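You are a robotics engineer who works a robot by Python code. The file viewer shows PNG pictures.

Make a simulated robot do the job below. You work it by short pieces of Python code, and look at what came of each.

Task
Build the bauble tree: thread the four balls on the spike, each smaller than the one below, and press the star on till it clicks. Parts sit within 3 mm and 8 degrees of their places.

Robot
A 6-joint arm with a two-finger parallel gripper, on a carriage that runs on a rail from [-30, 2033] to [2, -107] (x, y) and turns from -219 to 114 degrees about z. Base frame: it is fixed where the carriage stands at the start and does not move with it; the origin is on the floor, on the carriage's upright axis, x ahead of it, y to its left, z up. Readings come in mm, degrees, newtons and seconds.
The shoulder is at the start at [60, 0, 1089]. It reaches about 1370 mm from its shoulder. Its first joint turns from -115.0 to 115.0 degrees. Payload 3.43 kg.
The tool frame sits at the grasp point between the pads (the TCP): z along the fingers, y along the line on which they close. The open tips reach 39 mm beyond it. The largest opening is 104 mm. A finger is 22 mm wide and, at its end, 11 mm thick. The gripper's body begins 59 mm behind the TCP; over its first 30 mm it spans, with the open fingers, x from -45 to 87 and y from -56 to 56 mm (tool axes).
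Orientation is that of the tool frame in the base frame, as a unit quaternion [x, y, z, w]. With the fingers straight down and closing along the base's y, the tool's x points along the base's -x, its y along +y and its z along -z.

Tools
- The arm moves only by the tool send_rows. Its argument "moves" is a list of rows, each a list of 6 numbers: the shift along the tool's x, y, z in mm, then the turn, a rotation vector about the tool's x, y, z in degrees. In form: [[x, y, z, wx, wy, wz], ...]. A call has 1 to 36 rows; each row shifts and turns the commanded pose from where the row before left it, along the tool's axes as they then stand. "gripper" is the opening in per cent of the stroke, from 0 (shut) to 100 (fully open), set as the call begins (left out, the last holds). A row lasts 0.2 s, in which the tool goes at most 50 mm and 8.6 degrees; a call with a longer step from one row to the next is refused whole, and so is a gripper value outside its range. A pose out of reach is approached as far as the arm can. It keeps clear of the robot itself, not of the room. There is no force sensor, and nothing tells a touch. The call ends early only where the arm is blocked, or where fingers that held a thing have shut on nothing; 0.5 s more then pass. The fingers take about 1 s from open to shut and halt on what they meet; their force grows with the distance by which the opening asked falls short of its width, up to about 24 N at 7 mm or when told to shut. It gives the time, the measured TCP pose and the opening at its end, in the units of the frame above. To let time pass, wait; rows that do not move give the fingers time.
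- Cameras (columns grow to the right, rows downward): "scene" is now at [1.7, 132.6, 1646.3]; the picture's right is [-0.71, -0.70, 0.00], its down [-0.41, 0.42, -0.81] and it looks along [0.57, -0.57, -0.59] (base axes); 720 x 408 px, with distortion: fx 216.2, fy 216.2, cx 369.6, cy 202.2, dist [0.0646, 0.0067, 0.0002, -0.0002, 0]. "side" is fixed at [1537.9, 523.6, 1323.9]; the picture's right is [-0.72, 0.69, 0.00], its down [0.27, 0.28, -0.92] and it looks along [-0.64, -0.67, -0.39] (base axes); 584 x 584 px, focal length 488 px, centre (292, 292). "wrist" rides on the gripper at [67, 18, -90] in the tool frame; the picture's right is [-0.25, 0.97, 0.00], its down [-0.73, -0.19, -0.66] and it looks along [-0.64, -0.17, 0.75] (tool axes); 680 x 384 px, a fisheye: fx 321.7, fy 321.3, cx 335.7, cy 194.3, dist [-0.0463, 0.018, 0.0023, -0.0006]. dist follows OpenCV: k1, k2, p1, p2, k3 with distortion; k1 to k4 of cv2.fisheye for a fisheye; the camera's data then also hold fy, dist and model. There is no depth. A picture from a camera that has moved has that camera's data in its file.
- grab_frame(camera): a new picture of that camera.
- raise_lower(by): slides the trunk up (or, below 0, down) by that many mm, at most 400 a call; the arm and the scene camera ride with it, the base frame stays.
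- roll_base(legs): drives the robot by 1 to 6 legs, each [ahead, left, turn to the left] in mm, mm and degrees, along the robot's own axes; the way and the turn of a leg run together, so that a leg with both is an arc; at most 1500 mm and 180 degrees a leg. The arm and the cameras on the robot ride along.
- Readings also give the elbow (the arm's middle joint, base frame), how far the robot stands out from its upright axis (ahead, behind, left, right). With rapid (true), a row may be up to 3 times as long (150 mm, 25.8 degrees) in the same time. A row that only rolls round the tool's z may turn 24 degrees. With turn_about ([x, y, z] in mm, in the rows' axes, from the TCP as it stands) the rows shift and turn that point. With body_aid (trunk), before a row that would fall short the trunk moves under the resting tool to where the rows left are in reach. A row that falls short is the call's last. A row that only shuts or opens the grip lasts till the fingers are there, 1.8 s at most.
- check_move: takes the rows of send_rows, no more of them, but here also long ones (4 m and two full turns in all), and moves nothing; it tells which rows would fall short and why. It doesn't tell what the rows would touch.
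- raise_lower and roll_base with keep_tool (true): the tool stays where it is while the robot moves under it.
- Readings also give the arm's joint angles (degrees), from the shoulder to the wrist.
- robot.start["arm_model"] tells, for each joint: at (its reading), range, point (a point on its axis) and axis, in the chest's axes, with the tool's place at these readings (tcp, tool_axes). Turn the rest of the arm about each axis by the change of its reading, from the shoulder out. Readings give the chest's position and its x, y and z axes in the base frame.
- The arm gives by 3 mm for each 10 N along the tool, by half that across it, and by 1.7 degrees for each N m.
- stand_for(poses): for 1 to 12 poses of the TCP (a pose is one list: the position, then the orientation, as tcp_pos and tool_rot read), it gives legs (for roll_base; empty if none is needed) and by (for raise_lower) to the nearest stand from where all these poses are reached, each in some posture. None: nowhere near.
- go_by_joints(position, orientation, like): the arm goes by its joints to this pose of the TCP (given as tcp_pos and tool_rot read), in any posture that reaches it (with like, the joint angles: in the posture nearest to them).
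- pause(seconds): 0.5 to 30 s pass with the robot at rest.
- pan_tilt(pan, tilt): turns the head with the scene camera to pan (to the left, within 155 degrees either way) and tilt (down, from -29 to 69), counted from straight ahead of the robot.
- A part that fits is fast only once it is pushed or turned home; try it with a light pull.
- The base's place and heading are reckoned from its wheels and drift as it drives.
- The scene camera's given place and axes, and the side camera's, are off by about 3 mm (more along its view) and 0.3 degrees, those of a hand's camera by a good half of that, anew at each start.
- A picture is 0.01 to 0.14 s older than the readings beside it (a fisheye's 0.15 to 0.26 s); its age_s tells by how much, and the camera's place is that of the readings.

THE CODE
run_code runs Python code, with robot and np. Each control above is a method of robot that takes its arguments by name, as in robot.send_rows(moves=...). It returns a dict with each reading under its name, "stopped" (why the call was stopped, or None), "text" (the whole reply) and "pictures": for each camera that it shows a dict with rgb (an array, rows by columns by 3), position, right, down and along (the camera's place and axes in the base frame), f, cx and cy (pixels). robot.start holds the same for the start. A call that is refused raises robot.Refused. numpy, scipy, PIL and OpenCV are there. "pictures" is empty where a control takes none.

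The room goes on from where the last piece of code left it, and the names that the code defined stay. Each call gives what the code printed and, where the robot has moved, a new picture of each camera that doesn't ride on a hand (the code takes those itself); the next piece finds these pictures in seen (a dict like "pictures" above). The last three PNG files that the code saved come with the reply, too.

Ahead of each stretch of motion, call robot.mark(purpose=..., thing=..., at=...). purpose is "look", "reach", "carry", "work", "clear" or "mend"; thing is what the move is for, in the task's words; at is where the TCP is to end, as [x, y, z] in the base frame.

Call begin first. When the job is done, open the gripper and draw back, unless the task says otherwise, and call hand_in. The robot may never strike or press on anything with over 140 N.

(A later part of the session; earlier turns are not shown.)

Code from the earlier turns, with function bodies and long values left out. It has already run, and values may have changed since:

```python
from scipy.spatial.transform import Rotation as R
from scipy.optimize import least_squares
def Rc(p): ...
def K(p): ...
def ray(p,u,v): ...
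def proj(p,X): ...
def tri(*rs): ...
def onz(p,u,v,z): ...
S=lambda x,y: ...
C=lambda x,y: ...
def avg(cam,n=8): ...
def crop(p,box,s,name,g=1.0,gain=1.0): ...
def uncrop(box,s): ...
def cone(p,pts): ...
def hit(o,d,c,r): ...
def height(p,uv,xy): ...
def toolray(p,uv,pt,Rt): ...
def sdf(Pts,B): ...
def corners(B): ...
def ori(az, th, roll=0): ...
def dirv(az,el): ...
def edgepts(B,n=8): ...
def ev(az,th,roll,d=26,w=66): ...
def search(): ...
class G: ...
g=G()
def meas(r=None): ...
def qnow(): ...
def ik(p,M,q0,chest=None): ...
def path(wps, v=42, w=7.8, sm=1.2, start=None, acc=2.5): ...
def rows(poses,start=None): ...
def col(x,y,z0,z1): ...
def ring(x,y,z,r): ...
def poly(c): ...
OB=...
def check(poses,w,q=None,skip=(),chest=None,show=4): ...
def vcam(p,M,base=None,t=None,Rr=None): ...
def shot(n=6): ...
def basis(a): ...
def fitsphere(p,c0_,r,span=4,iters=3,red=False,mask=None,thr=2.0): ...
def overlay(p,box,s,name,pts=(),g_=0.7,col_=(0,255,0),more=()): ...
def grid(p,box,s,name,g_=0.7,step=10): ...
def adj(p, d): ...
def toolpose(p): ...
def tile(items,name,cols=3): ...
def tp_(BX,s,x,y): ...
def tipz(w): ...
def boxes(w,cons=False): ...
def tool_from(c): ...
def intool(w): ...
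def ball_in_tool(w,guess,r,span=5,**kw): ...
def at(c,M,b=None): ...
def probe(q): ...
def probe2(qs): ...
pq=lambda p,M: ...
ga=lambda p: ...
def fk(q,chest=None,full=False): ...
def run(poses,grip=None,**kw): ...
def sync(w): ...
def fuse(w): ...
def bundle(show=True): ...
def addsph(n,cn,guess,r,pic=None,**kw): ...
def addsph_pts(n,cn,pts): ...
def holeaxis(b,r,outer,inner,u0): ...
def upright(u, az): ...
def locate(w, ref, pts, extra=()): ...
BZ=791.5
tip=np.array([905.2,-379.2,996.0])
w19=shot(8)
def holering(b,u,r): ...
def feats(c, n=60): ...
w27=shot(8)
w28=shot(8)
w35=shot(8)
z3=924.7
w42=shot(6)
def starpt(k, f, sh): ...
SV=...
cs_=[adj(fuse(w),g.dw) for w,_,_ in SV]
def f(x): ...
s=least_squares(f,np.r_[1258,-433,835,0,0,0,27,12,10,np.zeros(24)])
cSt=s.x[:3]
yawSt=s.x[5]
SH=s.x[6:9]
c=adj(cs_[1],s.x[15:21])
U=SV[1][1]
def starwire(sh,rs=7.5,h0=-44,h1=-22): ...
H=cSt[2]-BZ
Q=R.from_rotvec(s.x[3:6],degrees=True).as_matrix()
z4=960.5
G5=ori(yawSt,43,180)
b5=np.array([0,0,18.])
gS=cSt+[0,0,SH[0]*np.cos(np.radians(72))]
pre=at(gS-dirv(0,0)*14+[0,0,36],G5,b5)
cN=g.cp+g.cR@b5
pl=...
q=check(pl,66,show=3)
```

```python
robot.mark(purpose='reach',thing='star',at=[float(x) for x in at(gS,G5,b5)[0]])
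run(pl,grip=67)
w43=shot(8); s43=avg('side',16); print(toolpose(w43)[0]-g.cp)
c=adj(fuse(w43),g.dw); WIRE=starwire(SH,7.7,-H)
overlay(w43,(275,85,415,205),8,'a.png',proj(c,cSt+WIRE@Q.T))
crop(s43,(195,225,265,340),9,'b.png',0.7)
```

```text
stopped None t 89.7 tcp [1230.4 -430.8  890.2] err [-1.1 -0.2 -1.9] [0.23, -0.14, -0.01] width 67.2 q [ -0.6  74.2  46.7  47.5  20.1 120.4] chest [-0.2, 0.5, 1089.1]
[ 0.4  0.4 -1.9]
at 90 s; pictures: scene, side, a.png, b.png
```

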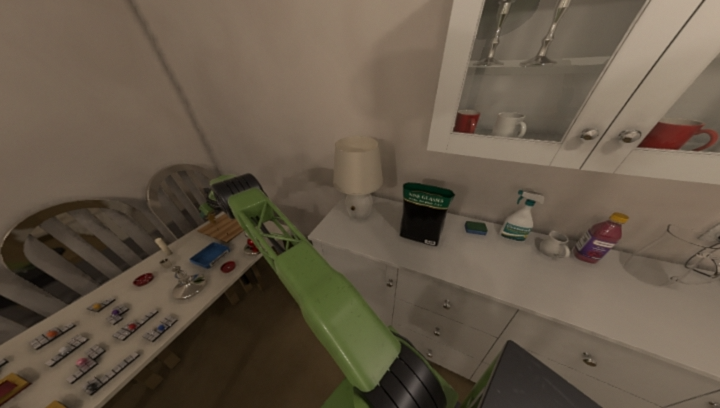

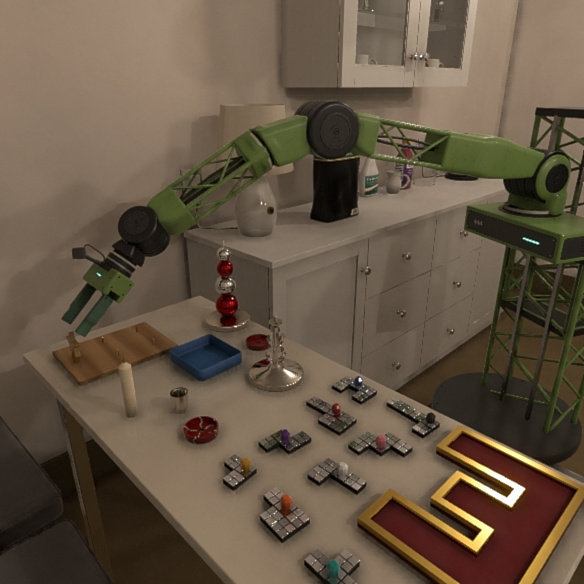

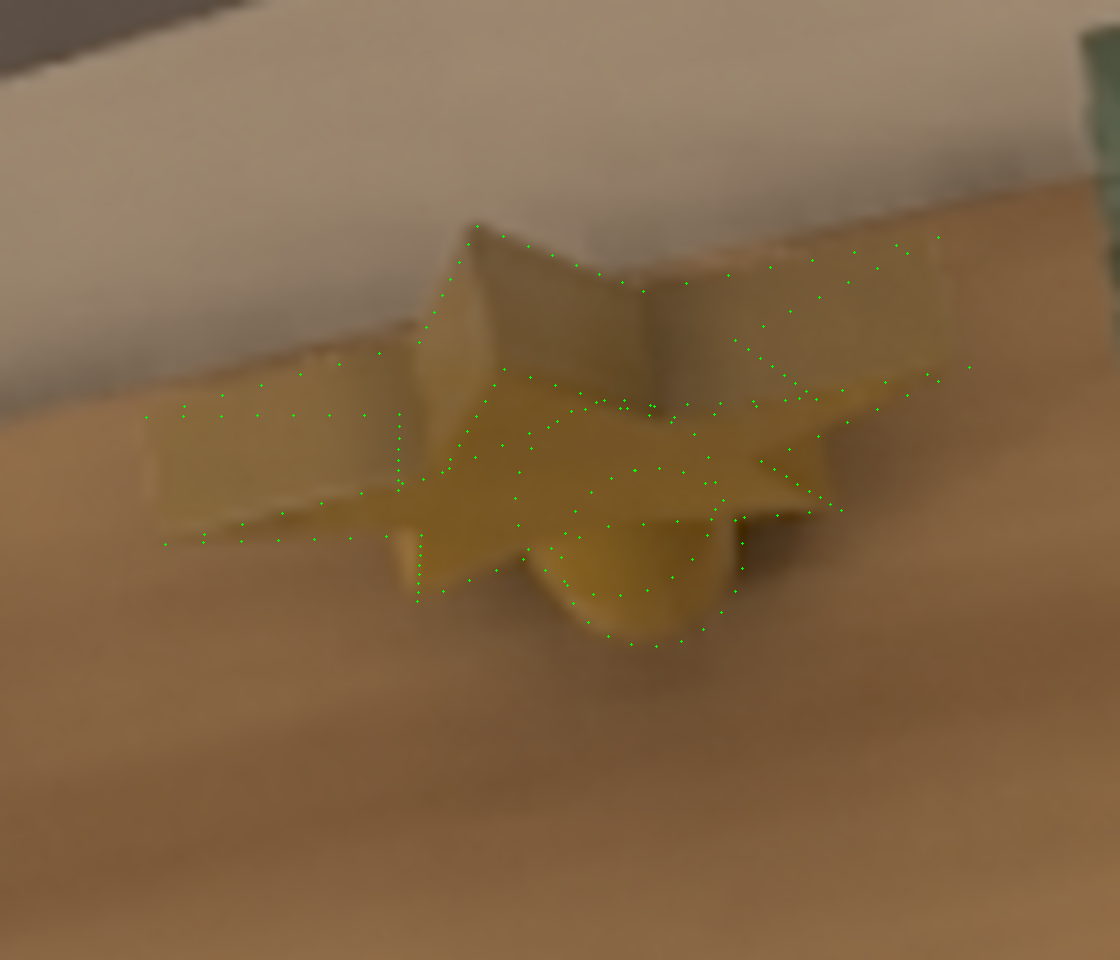

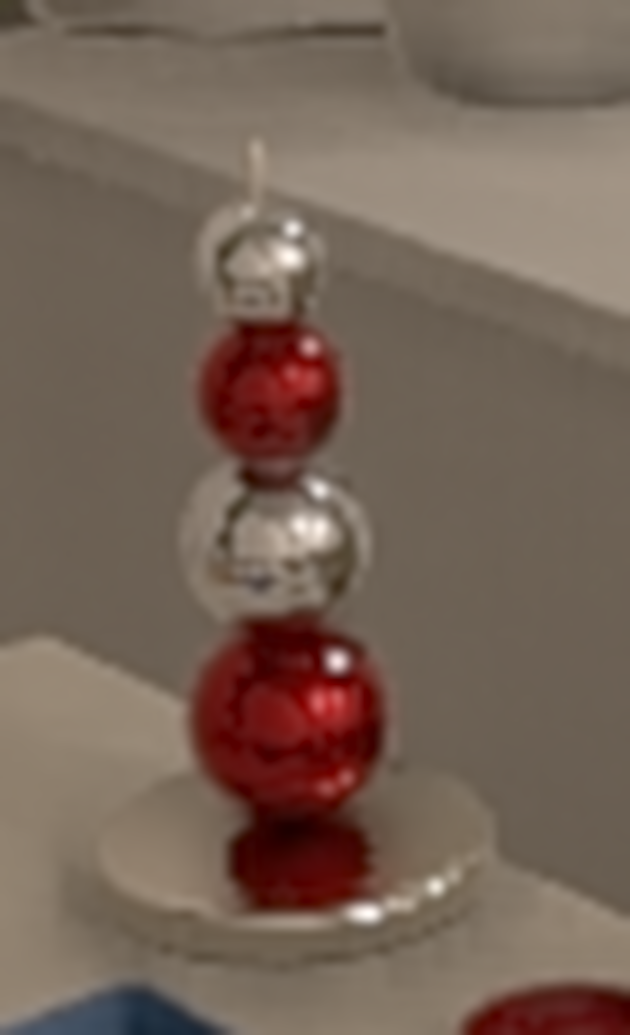

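```python
g.cp,g.cR=tool_from(c); c43=c
run(path([at(gS+[0,0.4,0],G5,np.array([0,0,19.]))],v=13),grip=63)
w44=shot(8); c=adj(fuse(w44),g.dw)
Qt=G5.T@Q; ct_=b5-Qt@(gS-cSt)
overlay(w44,(250,85,420,215),7,'a.png',proj(g.ct,ct_+WIRE@Qt.T),g_=0.6)
crop(w44,(0,0,680,384),2,'b.png',0.7)
```

```text
stopped None t 91.2 tcp [1244.7 -429.5  859.2] err [-0.1  0.6  2.4] [-0.24, -0.18, -0.09] width 63.1 q [ -1.   77.7  41.9  44.4  20.5 123.5] chest [-0.2, 0.4, 1089.1]
at 91 s; pictures: scene, side, a.png, b.png
```

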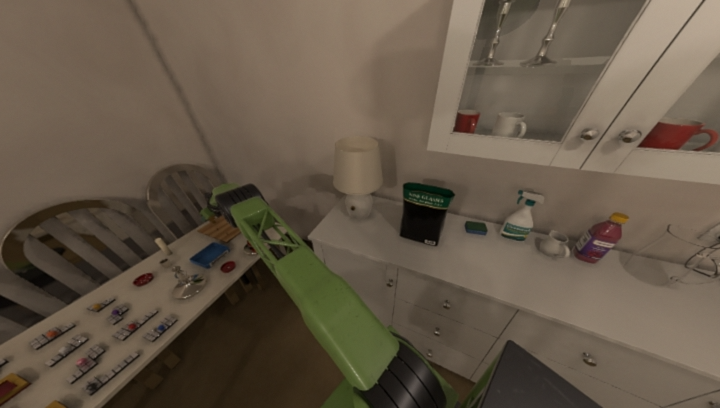

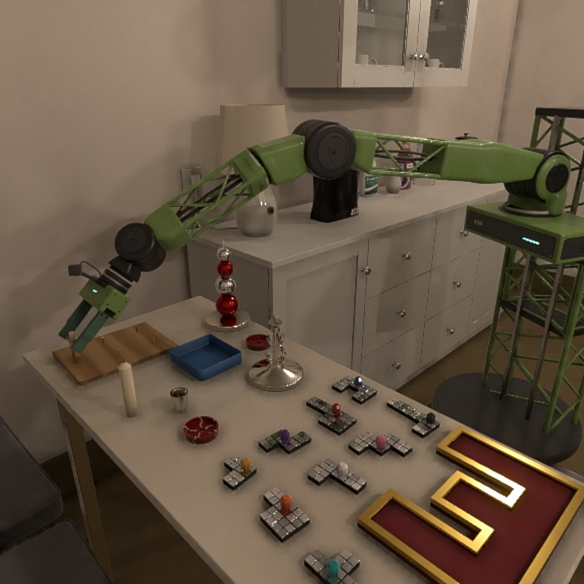

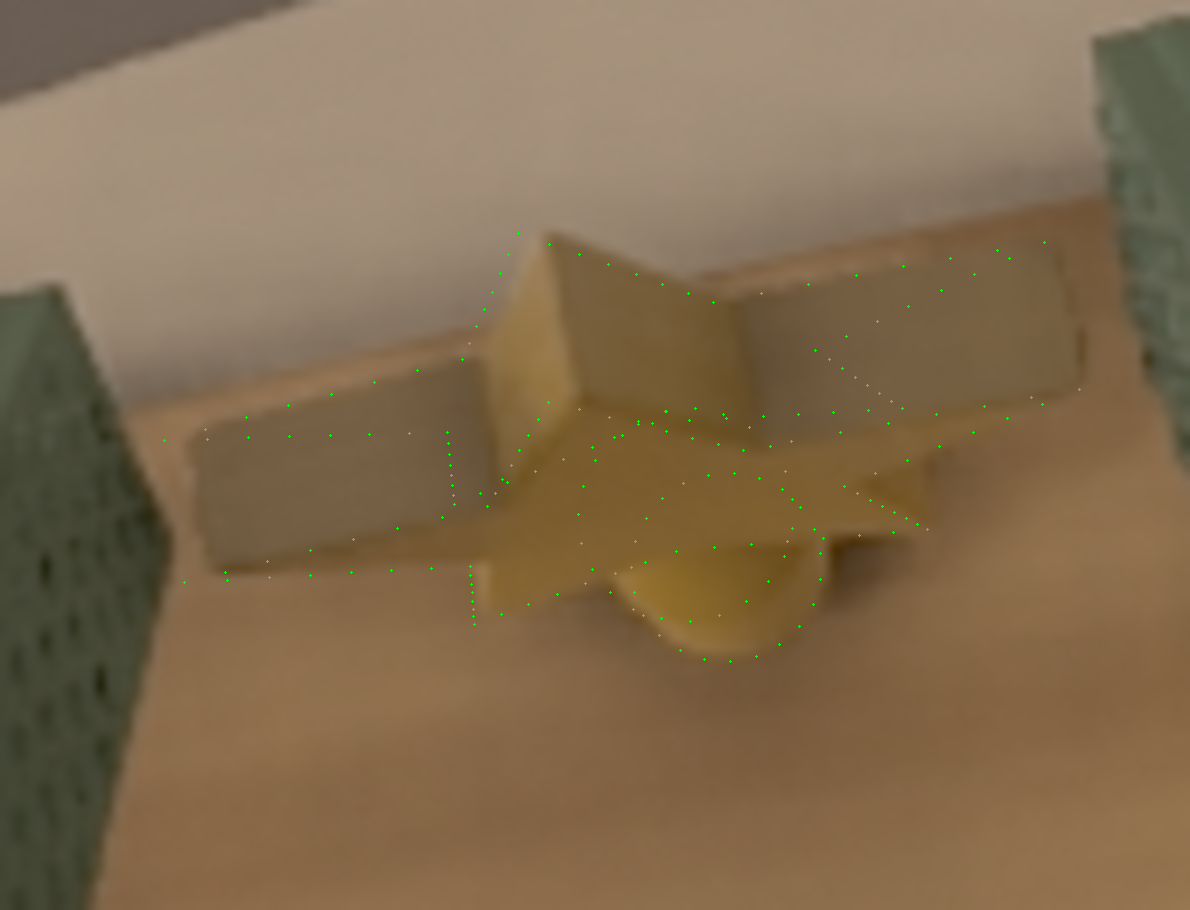

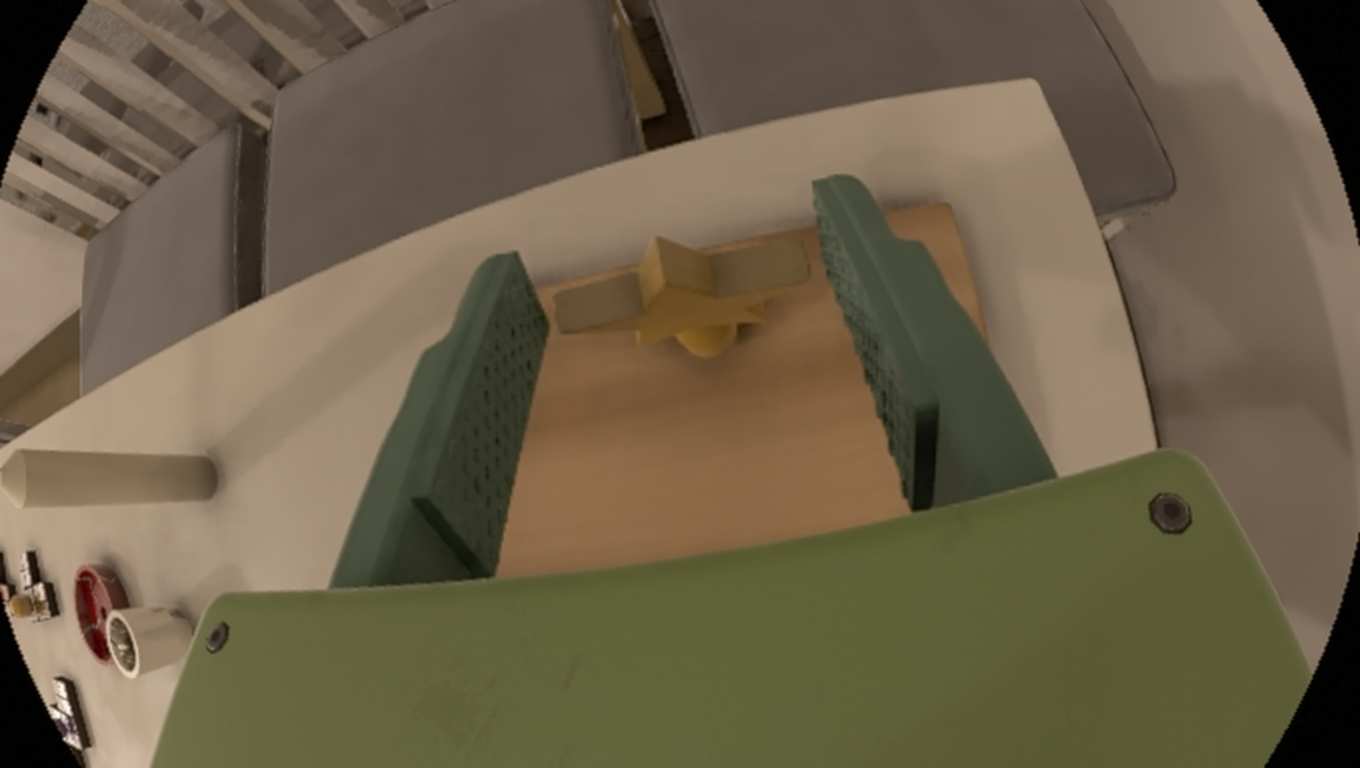

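```python
def fitstar(U,D,c0_,Q0,rim=(),prior=(3,1.5)):
    def f(x):
        Qx=R.from_rotvec(x[3:],degrees=True).as_matrix()@Q0; cc=c0_+x[:3]
        o=[x[:3]/prior[0],x[3:]/prior[1],((proj(g.ct,[cc+Qx@starpt(*k,SH) for k in D])-[U(*q) for q in D.values()])/.6).ravel()]
        for q in rim:
            oo,d=ray(g.ct,*U(*q)); m=cc-Qx[:,2]*H; t=((m-oo)@Qx[:,2])/(d@Qx[:,2]); o.append([(np.linalg.norm(oo+d*t-m)-7.7)/.25])
        return np.concatenate(o)
    s=least_squares(f,np.zeros(6)); print('star',s.x.round(2).tolist(),s.fun.std().round(2)); return c0_+s.x[:3],R.from_rotvec(s.x[3:],degrees=True).as_matrix()@Q0
U=uncrop((250,85),7)
ct1,Qt1=fitstar(U,{(0,1):(545,228),(0,-1):(579,396),(2,1):(183,436),(2,-1):(208,579),(8,1):(1053,238),(8,-1):(1088,388),(4,-1):(487,620),(6,-1):(936,530),(9,1):(738,303),(9,-1):(765,452)},ct_,Qt,rim=[(725,658),(827,570),(640,612)],prior=(3,.3))
gp=ct1+Qt1@(gS-cSt); print(gp)
run([(g.cp+g.cR@((gp-[0,0.1,18.5])*[.7,1,.7]),g.cR)])
run([(g.cp,g.cR)],grip=43)
w45=shot(8)
overlay(w45,(250,85,420,215),7,'a.png',proj(g.ct,ct_+WIRE@Qt.T),g_=0.6)
```

```text
star [-1.0, 0.82, 1.41, 0.55, -0.12, 0.41] 0.86
[-1.   0.9 19.4]
stopped None t 91.6 tcp [1244.6 -428.9  858.3] err [-0.2  2.1  2.4] [-0.24, -0.18, -0.09] width 63.1 q [ -1.   77.7  41.9  44.5  20.5 123.4] chest [-0.2, 0.4, 1089.1]
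stopped None t 92.4 tcp [1244.6 -428.9  858.4] err [-0.2  2.1  2.5] [-0.24, -0.18, -0.09] width 55.1 q [ -1.   77.7  41.9  44.5  20.5 123.4] chest [-0.2, 0.4, 1089.1]
at 92 s; pictures: scene, side, a.png
```

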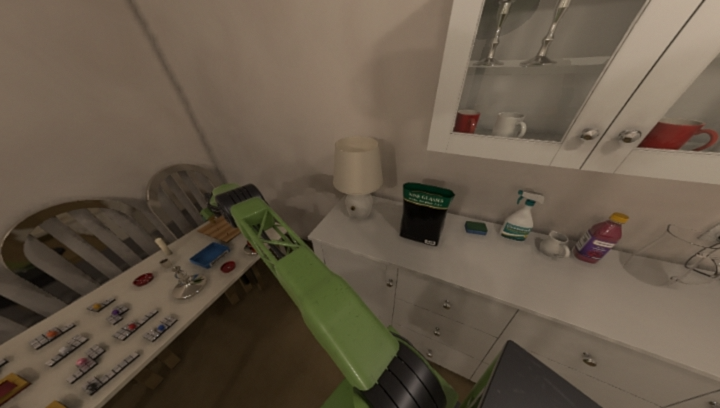

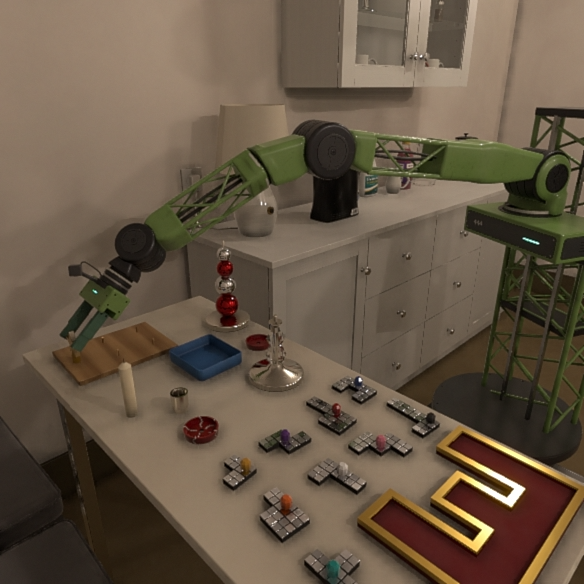

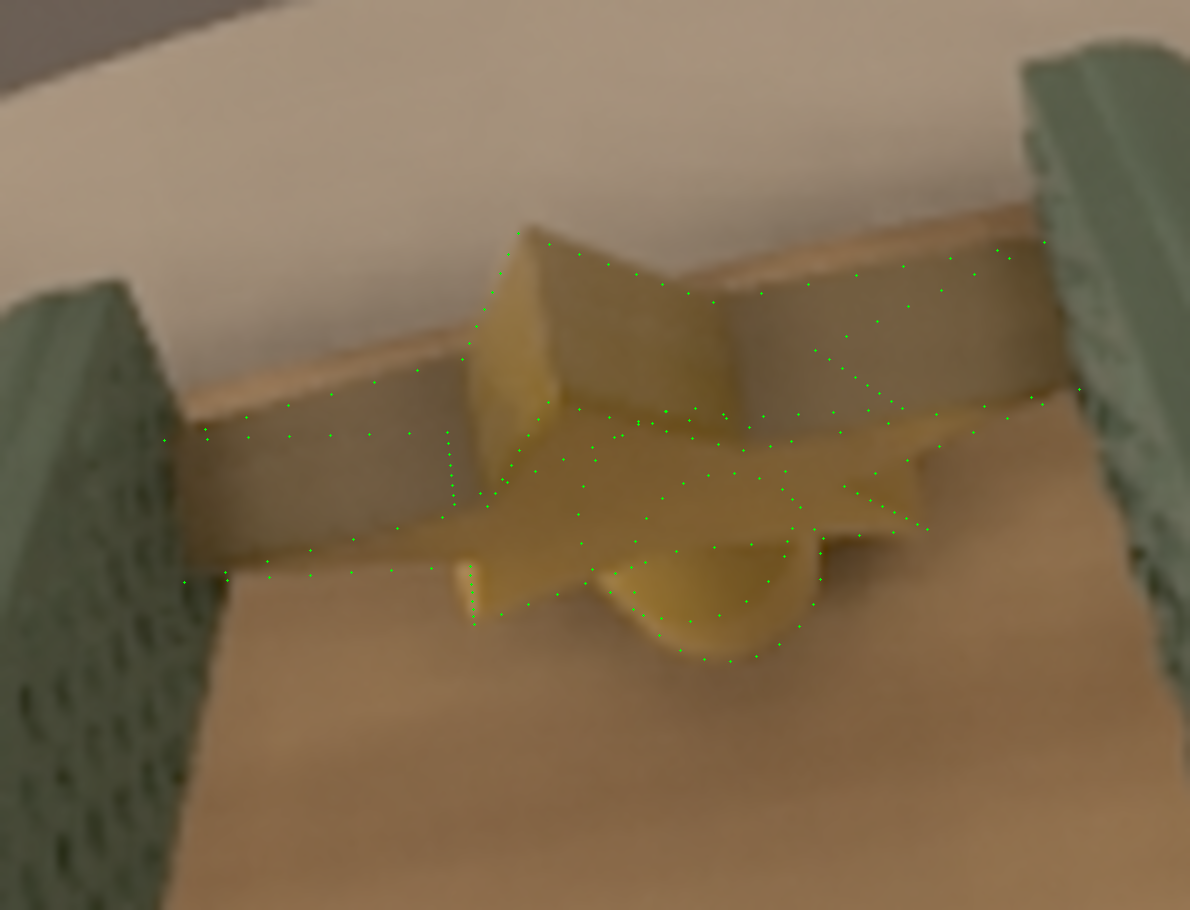

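```python
ct2,Qt2=fitstar(U,{(0,1):(526,221),(0,-1):(560,396),(4,-1):(474,622),(6,-1):(922,528),(9,1):(720,297),(9,-1):(747,450),(1,-1):(495,512),(1,1):(467,352)},ct_,Qt,rim=[(715,657),(819,570),(634,612)],prior=(1.5,.7))
u=Qt2[:,2]; bt=ct2-u*H; print(bt,(meas()[1]@u).round(3).tolist())
sync(w45); cN=g.cp+g.cR@bt; print(cN); T5=upright(u,4)
cA=tip+[0,0,9]+dirv(-4,0)*24
pl=path([at(cN+[0,0,70],g.cR),at([1160,-415,965],g.cR),at(cA+[55,-6,10],T5),at(cA,T5)],v=40,w=7,sm=1.4,acc=4)
check(pl,55,skip=('star',),show=3)
robot.mark(purpose='carry',thing='star',at=[float(x) for x in at([*tip[:2],977],T5)[0]])
run(pl)
w46=shot(8); s46=avg('side',10); print(toolpose(w46)[0]-g.cp)
c=adj(fuse(w46),g.dw); SP=col(*tip[:2],977,tip[2])
overlay(w46,(255,95,425,265),6,'a.png',proj(g.ct,ct2+WIRE@Qt2.T),more=[(proj(c,SP),(0,0,255))])
crop(s46,(170,160,290,310),6,'b.png',0.7)
v=proj(c,tip).astype(int); bx=tuple(map(int,(v[0]-27,v[1]-27,v[0]+33,v[1]+28))); print(bx); crop(w46,bx,16,'c.png',0.8,gain=1.2)
```

```text
star [0.34, 0.28, -0.26, 0.62, 0.06, 0.42] 0.77
[-37.9  -0.2  53.5] [-0.004, -0.007, 1.0]
[1258.3 -429.4  794.1]
0 [1244.9 -428.9  862.9] [ -1.   77.5  41.7  43.8  20.7 124.2] 
3 [1235.1 -427.5  929.7] [ -0.9  72.4  46.1  42.6  21.3 125.5] 
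6 [1161.6 -416.7 1011.4] [  0.1  60.7  64.8  59.   17.6 107.5] 
9 [1060.6 -401.5 1053.6] [ 2.  51.2 82.7 84.3 18.3 77.5] 
12 [ 956.8 -386.6 1074.2] [  4.4  44.   97.8 101.   22.2  55.4] 
15 [ 915.4 -381.8 1069.2] [  5.5  42.2 103.5 108.5  23.9  46.1] 
n 16 max joint step 11.0 {'spike': (37, 0, 'arm'), 'S3': (54, 0, 'arm'), 'board': (51, 0, 'hand'), 'table': (55, 0)}
stopped None t 95.9 tcp [ 914.  -384.9 1068.5] err [-1.4 -3.1 -0.7] [-0.0, 0.41, 0.0] width 55.1 q [  5.6  42.2 103.3 107.1  23.7  47.4] chest [-0.2, 0.4, 1089.1]
[ 0.9 -3.  -0.1]
(323, 181, 383, 236)
at 96 s; pictures: scene, side, a.png, b.png, c.png
```

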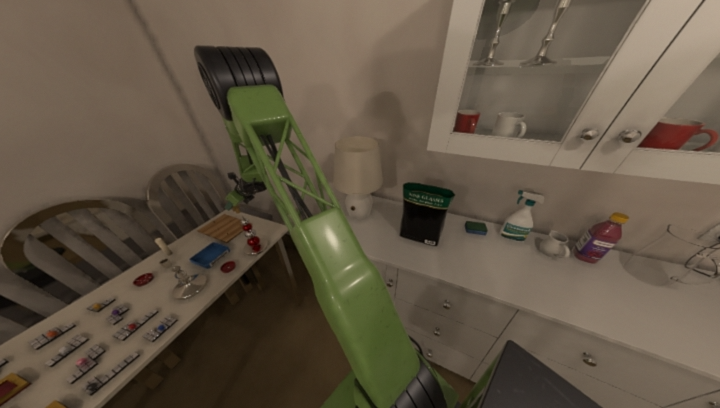

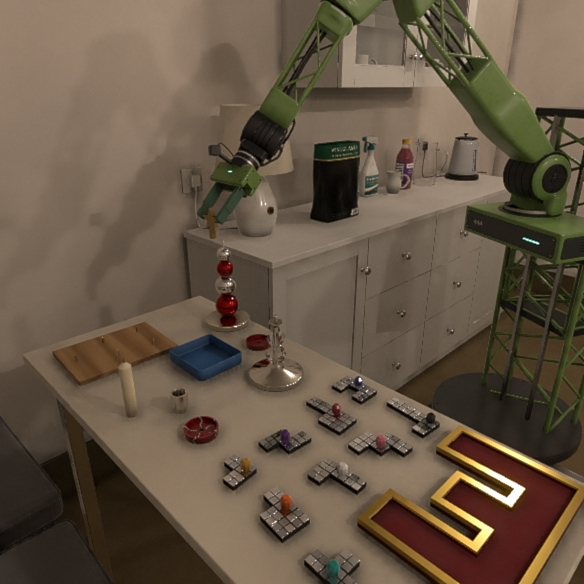

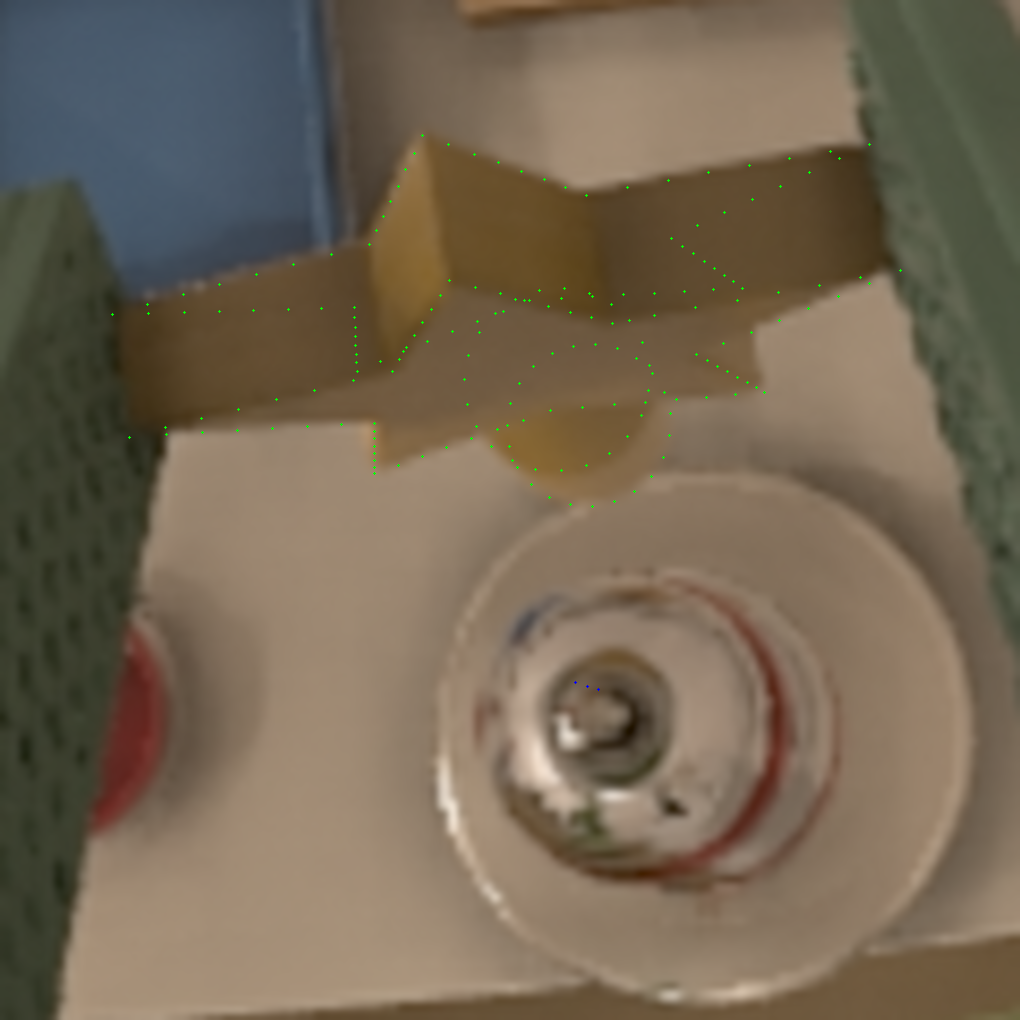

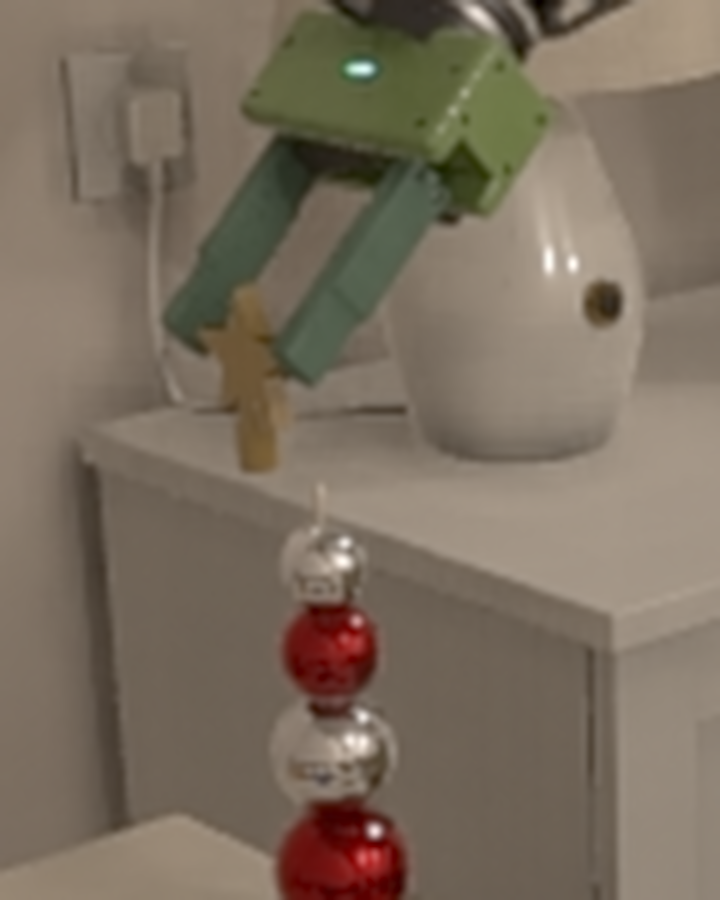

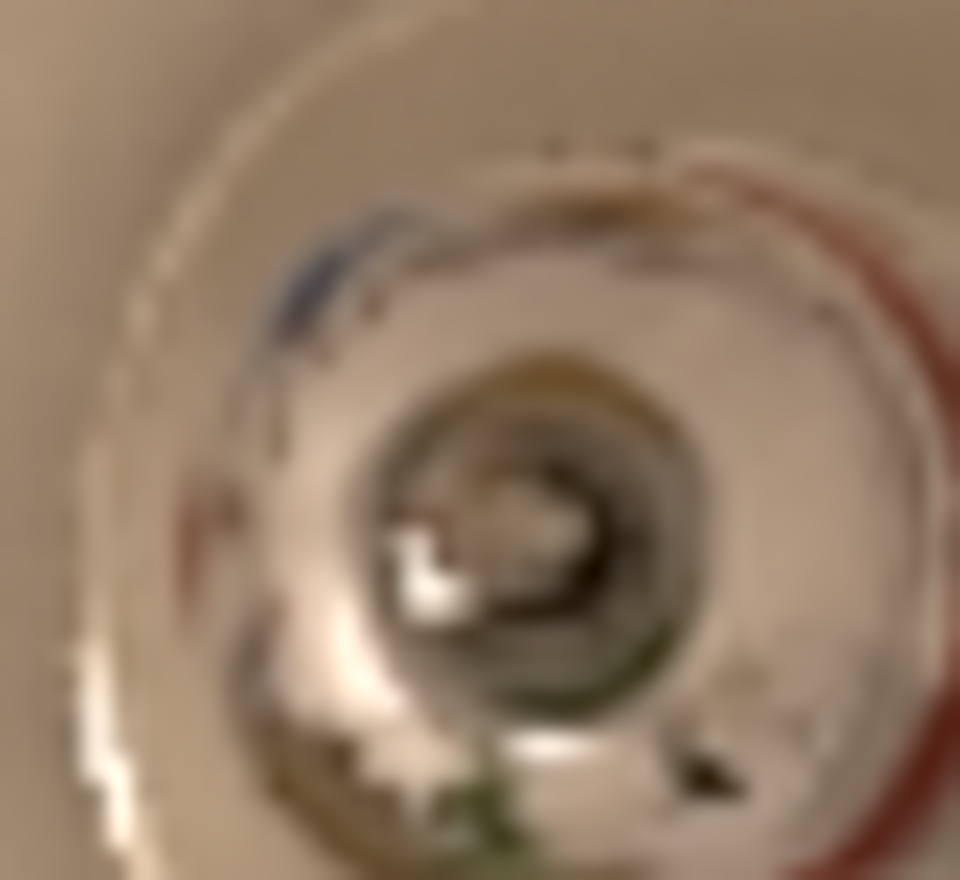

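```python
c46=c; Ux=uncrop(bx,16)
h5=onz(c46,*Ux(535,535),975); print(h5,onz(c46,*Ux(470,515),996)); tp5=np.array([*h5[:2],996.])
g.cp,g.cR=tool_from(c46); m=g.cp+g.cR@bt; print('mouth-tip',m-tp5,'side px',proj(g.cs['s'],m)-proj(g.cs['s'],tp5))
FP=feats(c46); print(len(FP))
run(path([at(tp5+[3,-0.5,5],T5),at(tp5+[0,0,2],T5)],v=10))
w47=shot(6); s47=avg('side',10)
c47=locate(w47,c46,FP); p,M=tool_from(c47); print('mouth-tip',p+M@bt-tp5,(M@u).round(3).tolist())
overlay(w47,(285,105,425,235),7,'a.png',proj(c47,col(*tp5[:2],960,996)),more=[(proj(g.ct,bt-np.arange(0,40,5)[:,None]*u),(255,255,0)),(proj(c47,np.r_[ring(*tp5[:2],793,54),ring(*tp5[:2],961,17)]),(0,0,255))])
overlay(s47,(195,200,255,265),12,'b.png',proj(g.cs['s'],col(*tip[:2],950,1070)))
overlay(w46,(285,135,425,265),7,'c.png',more=[(proj(c46,np.r_[ring(*tp5[:2],793,54),ring(*tp5[:2],961,17)]),(0,0,255))])
```

```text
[ 901.6 -380.2  975. ] [ 901.9 -380.2  996. ]
mouth-tip [26.3 -4.1  8.5] side px [-10.6  -1.7]
60
stopped None t 97.4 tcp [ 889.5 -381.  1061.9] err [ 1.1 -0.3 -0.3] [0.17, -0.09, -0.05] width 55.1 q [  6.3  41.4 107.1 112.9  25.5  40.6] chest [-0.2, 0.4, 1089.0]
locate 60 [-0.23, 1.14, -1.51, -0.15, -0.05, -0.07] rms px 0.32
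mouth-tip [-0.4  0.1  3.3] [0.001, -0.004, 1.0]
at 97 s; pictures: scene, side, a.png, b.png, c.png
```

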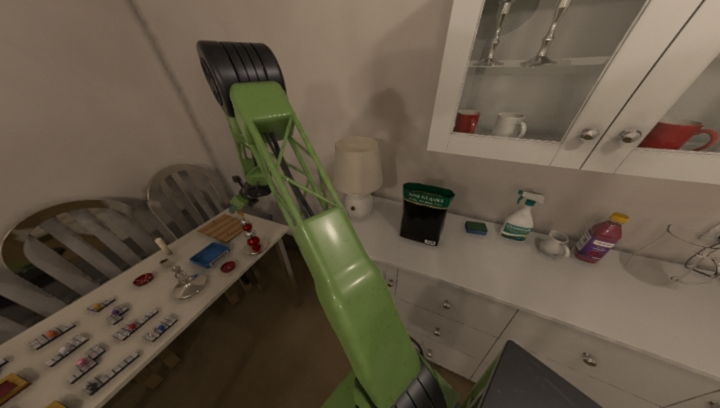

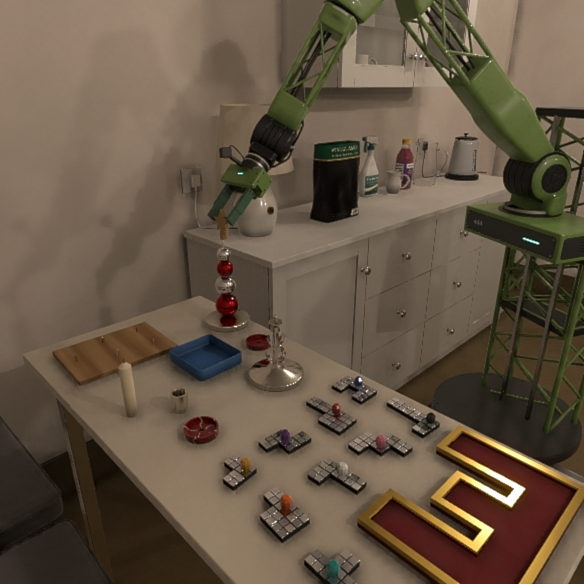

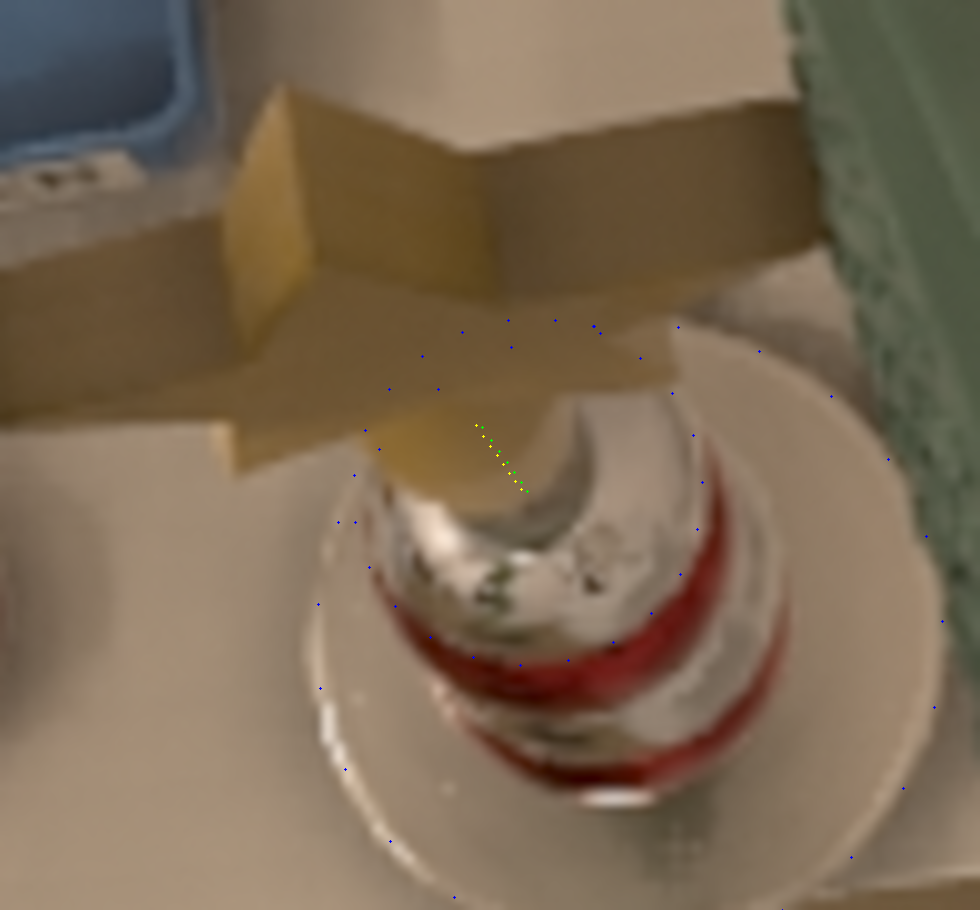

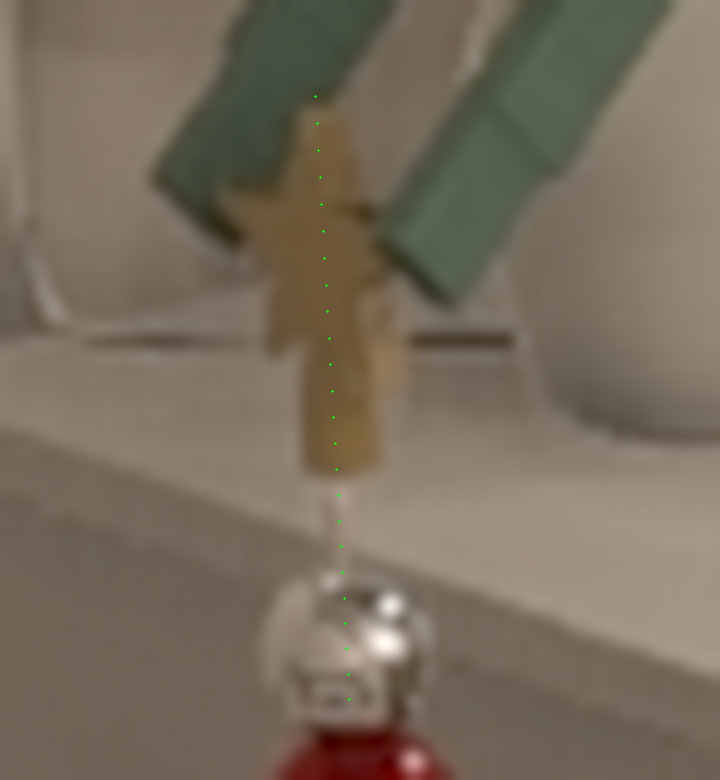

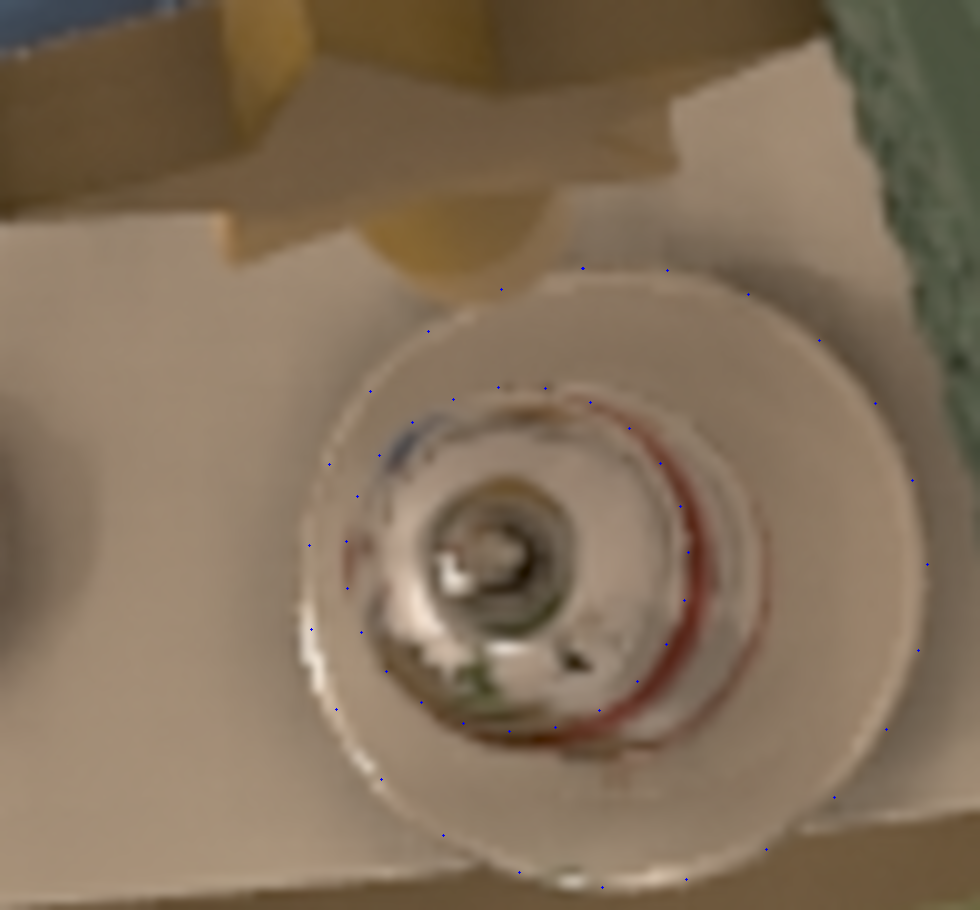

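```python
g.cp,g.cR=p,M
robot.mark(purpose='work',thing='star (press it on)',at=[float(x) for x in at([*tp5[:2],977],T5)[0]])
run(path([(g.cp+[0.7,0,-2],g.cR),(g.cp+[0.7,0,-14],g.cR)],v=4))
def look(ref):
    w=shot(6); s=avg('side',10); c=locate(w,ref,FP); p,M=tool_from(c)
    print('mouth-tip (if no slip)',p+M@bt-tp5,'lag',p-g.cp,'tilt',(M@u).round(3).tolist())
    overlay(w,(255,95,425,235),6,'a.png',proj(g.ct,ct2+WIRE@Qt2.T),more=[(proj(c,np.r_[ring(*tp5[:2],793,54),ring(*tp5[:2],961,17)]),(0,0,255))])
    overlay(s,(195,205,255,275),12,'b.png',proj(g.cs['s'],col(*tip[:2],950,1070)))
    return w,s,c,p,M
w48,s48,c48,p,M=look(c47)
```

```text
stopped None t 99.1 tcp [ 889.5 -379.3 1048.4] err [ 0.7  1.6 -1.1] [-0.06, -0.15, -0.17] width 55.1 q [  6.3  42.3 107.2 115.1  25.9  38.2] chest [-0.3, 0.5, 1089.1]
locate 60 [1.11, 1.08, -0.14, -0.13, -0.08, -0.03] rms px 0.12
mouth-tip (if no slip) [  0.3   0.5 -11.2] lag [-0.1  0.4 -0.5] tilt [0.001, -0.004, 1.0]
at 99 s; pictures: scene, side, a.png, b.png
```

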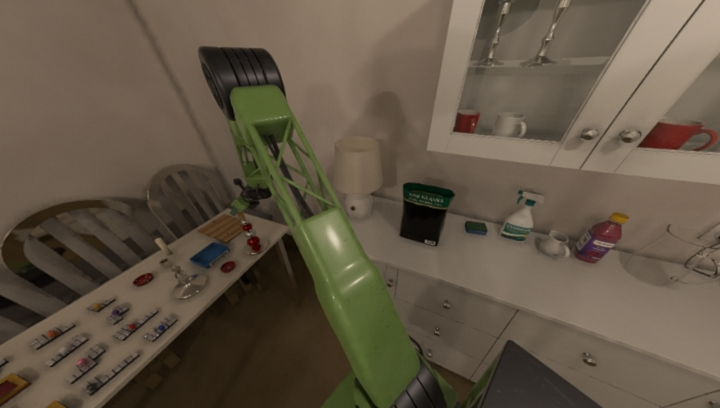

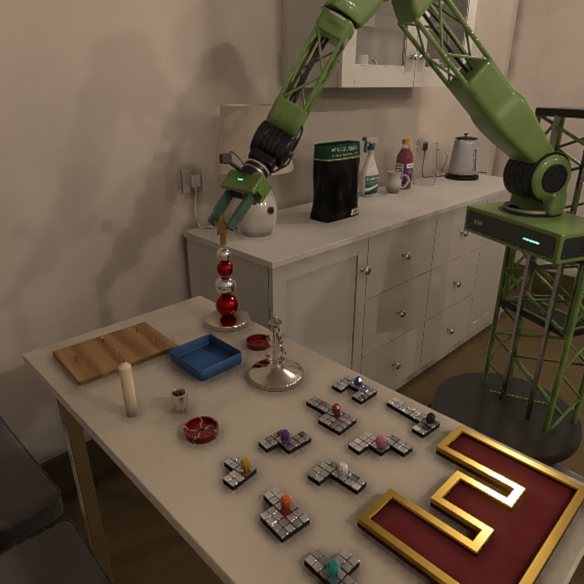

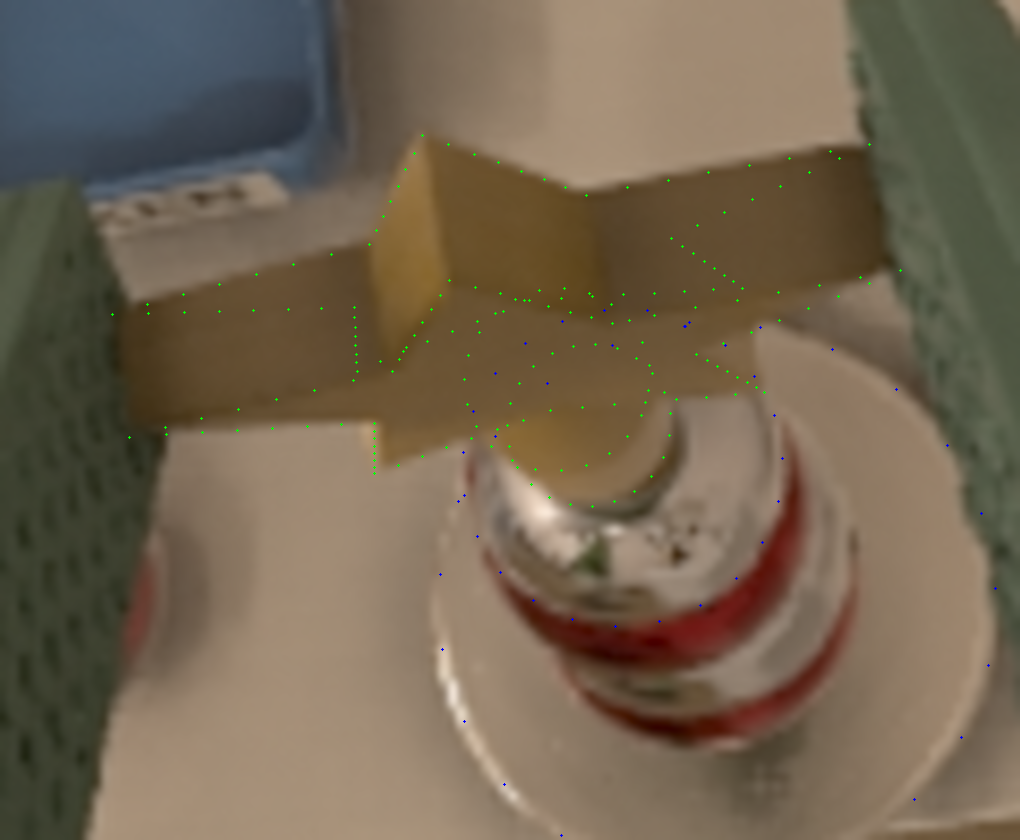

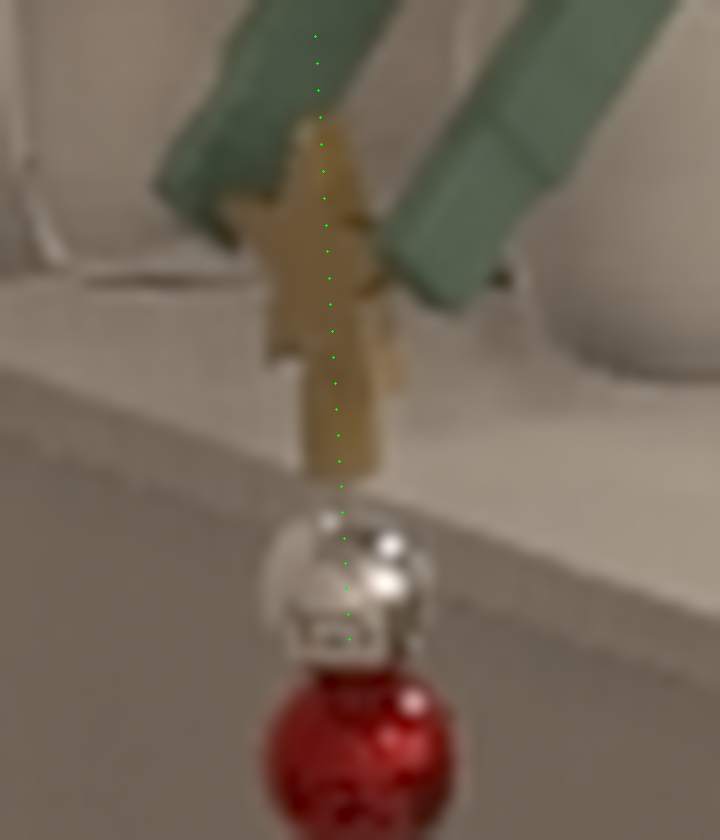

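```python
g.cp,g.cR=p,M
run(path([(g.cp+[0.3,-0.2,-12],g.cR)],v=3))
w49,s49,c49,p,M=look(c48)
```

```text
stopped None t 100.5 tcp [ 889.5 -380.7 1042.5] err [0.4 0.  5.5] [0.02, -0.4, 0.01] width 55.1 q [  6.4  42.9 107.4 116.7  26.5  36.5] chest [-1.7, -0.0, 1089.3]
locate 60 [0.81, 0.87, 0.18, -0.18, -0.06, -0.08] rms px 0.15
mouth-tip (if no slip) [  0.5   0.  -18.7] lag [-0.3 -0.3  4.5] tilt [-0.002, -0.005, 1.0]
at 101 s; pictures: scene, side, a.png, b.png
```

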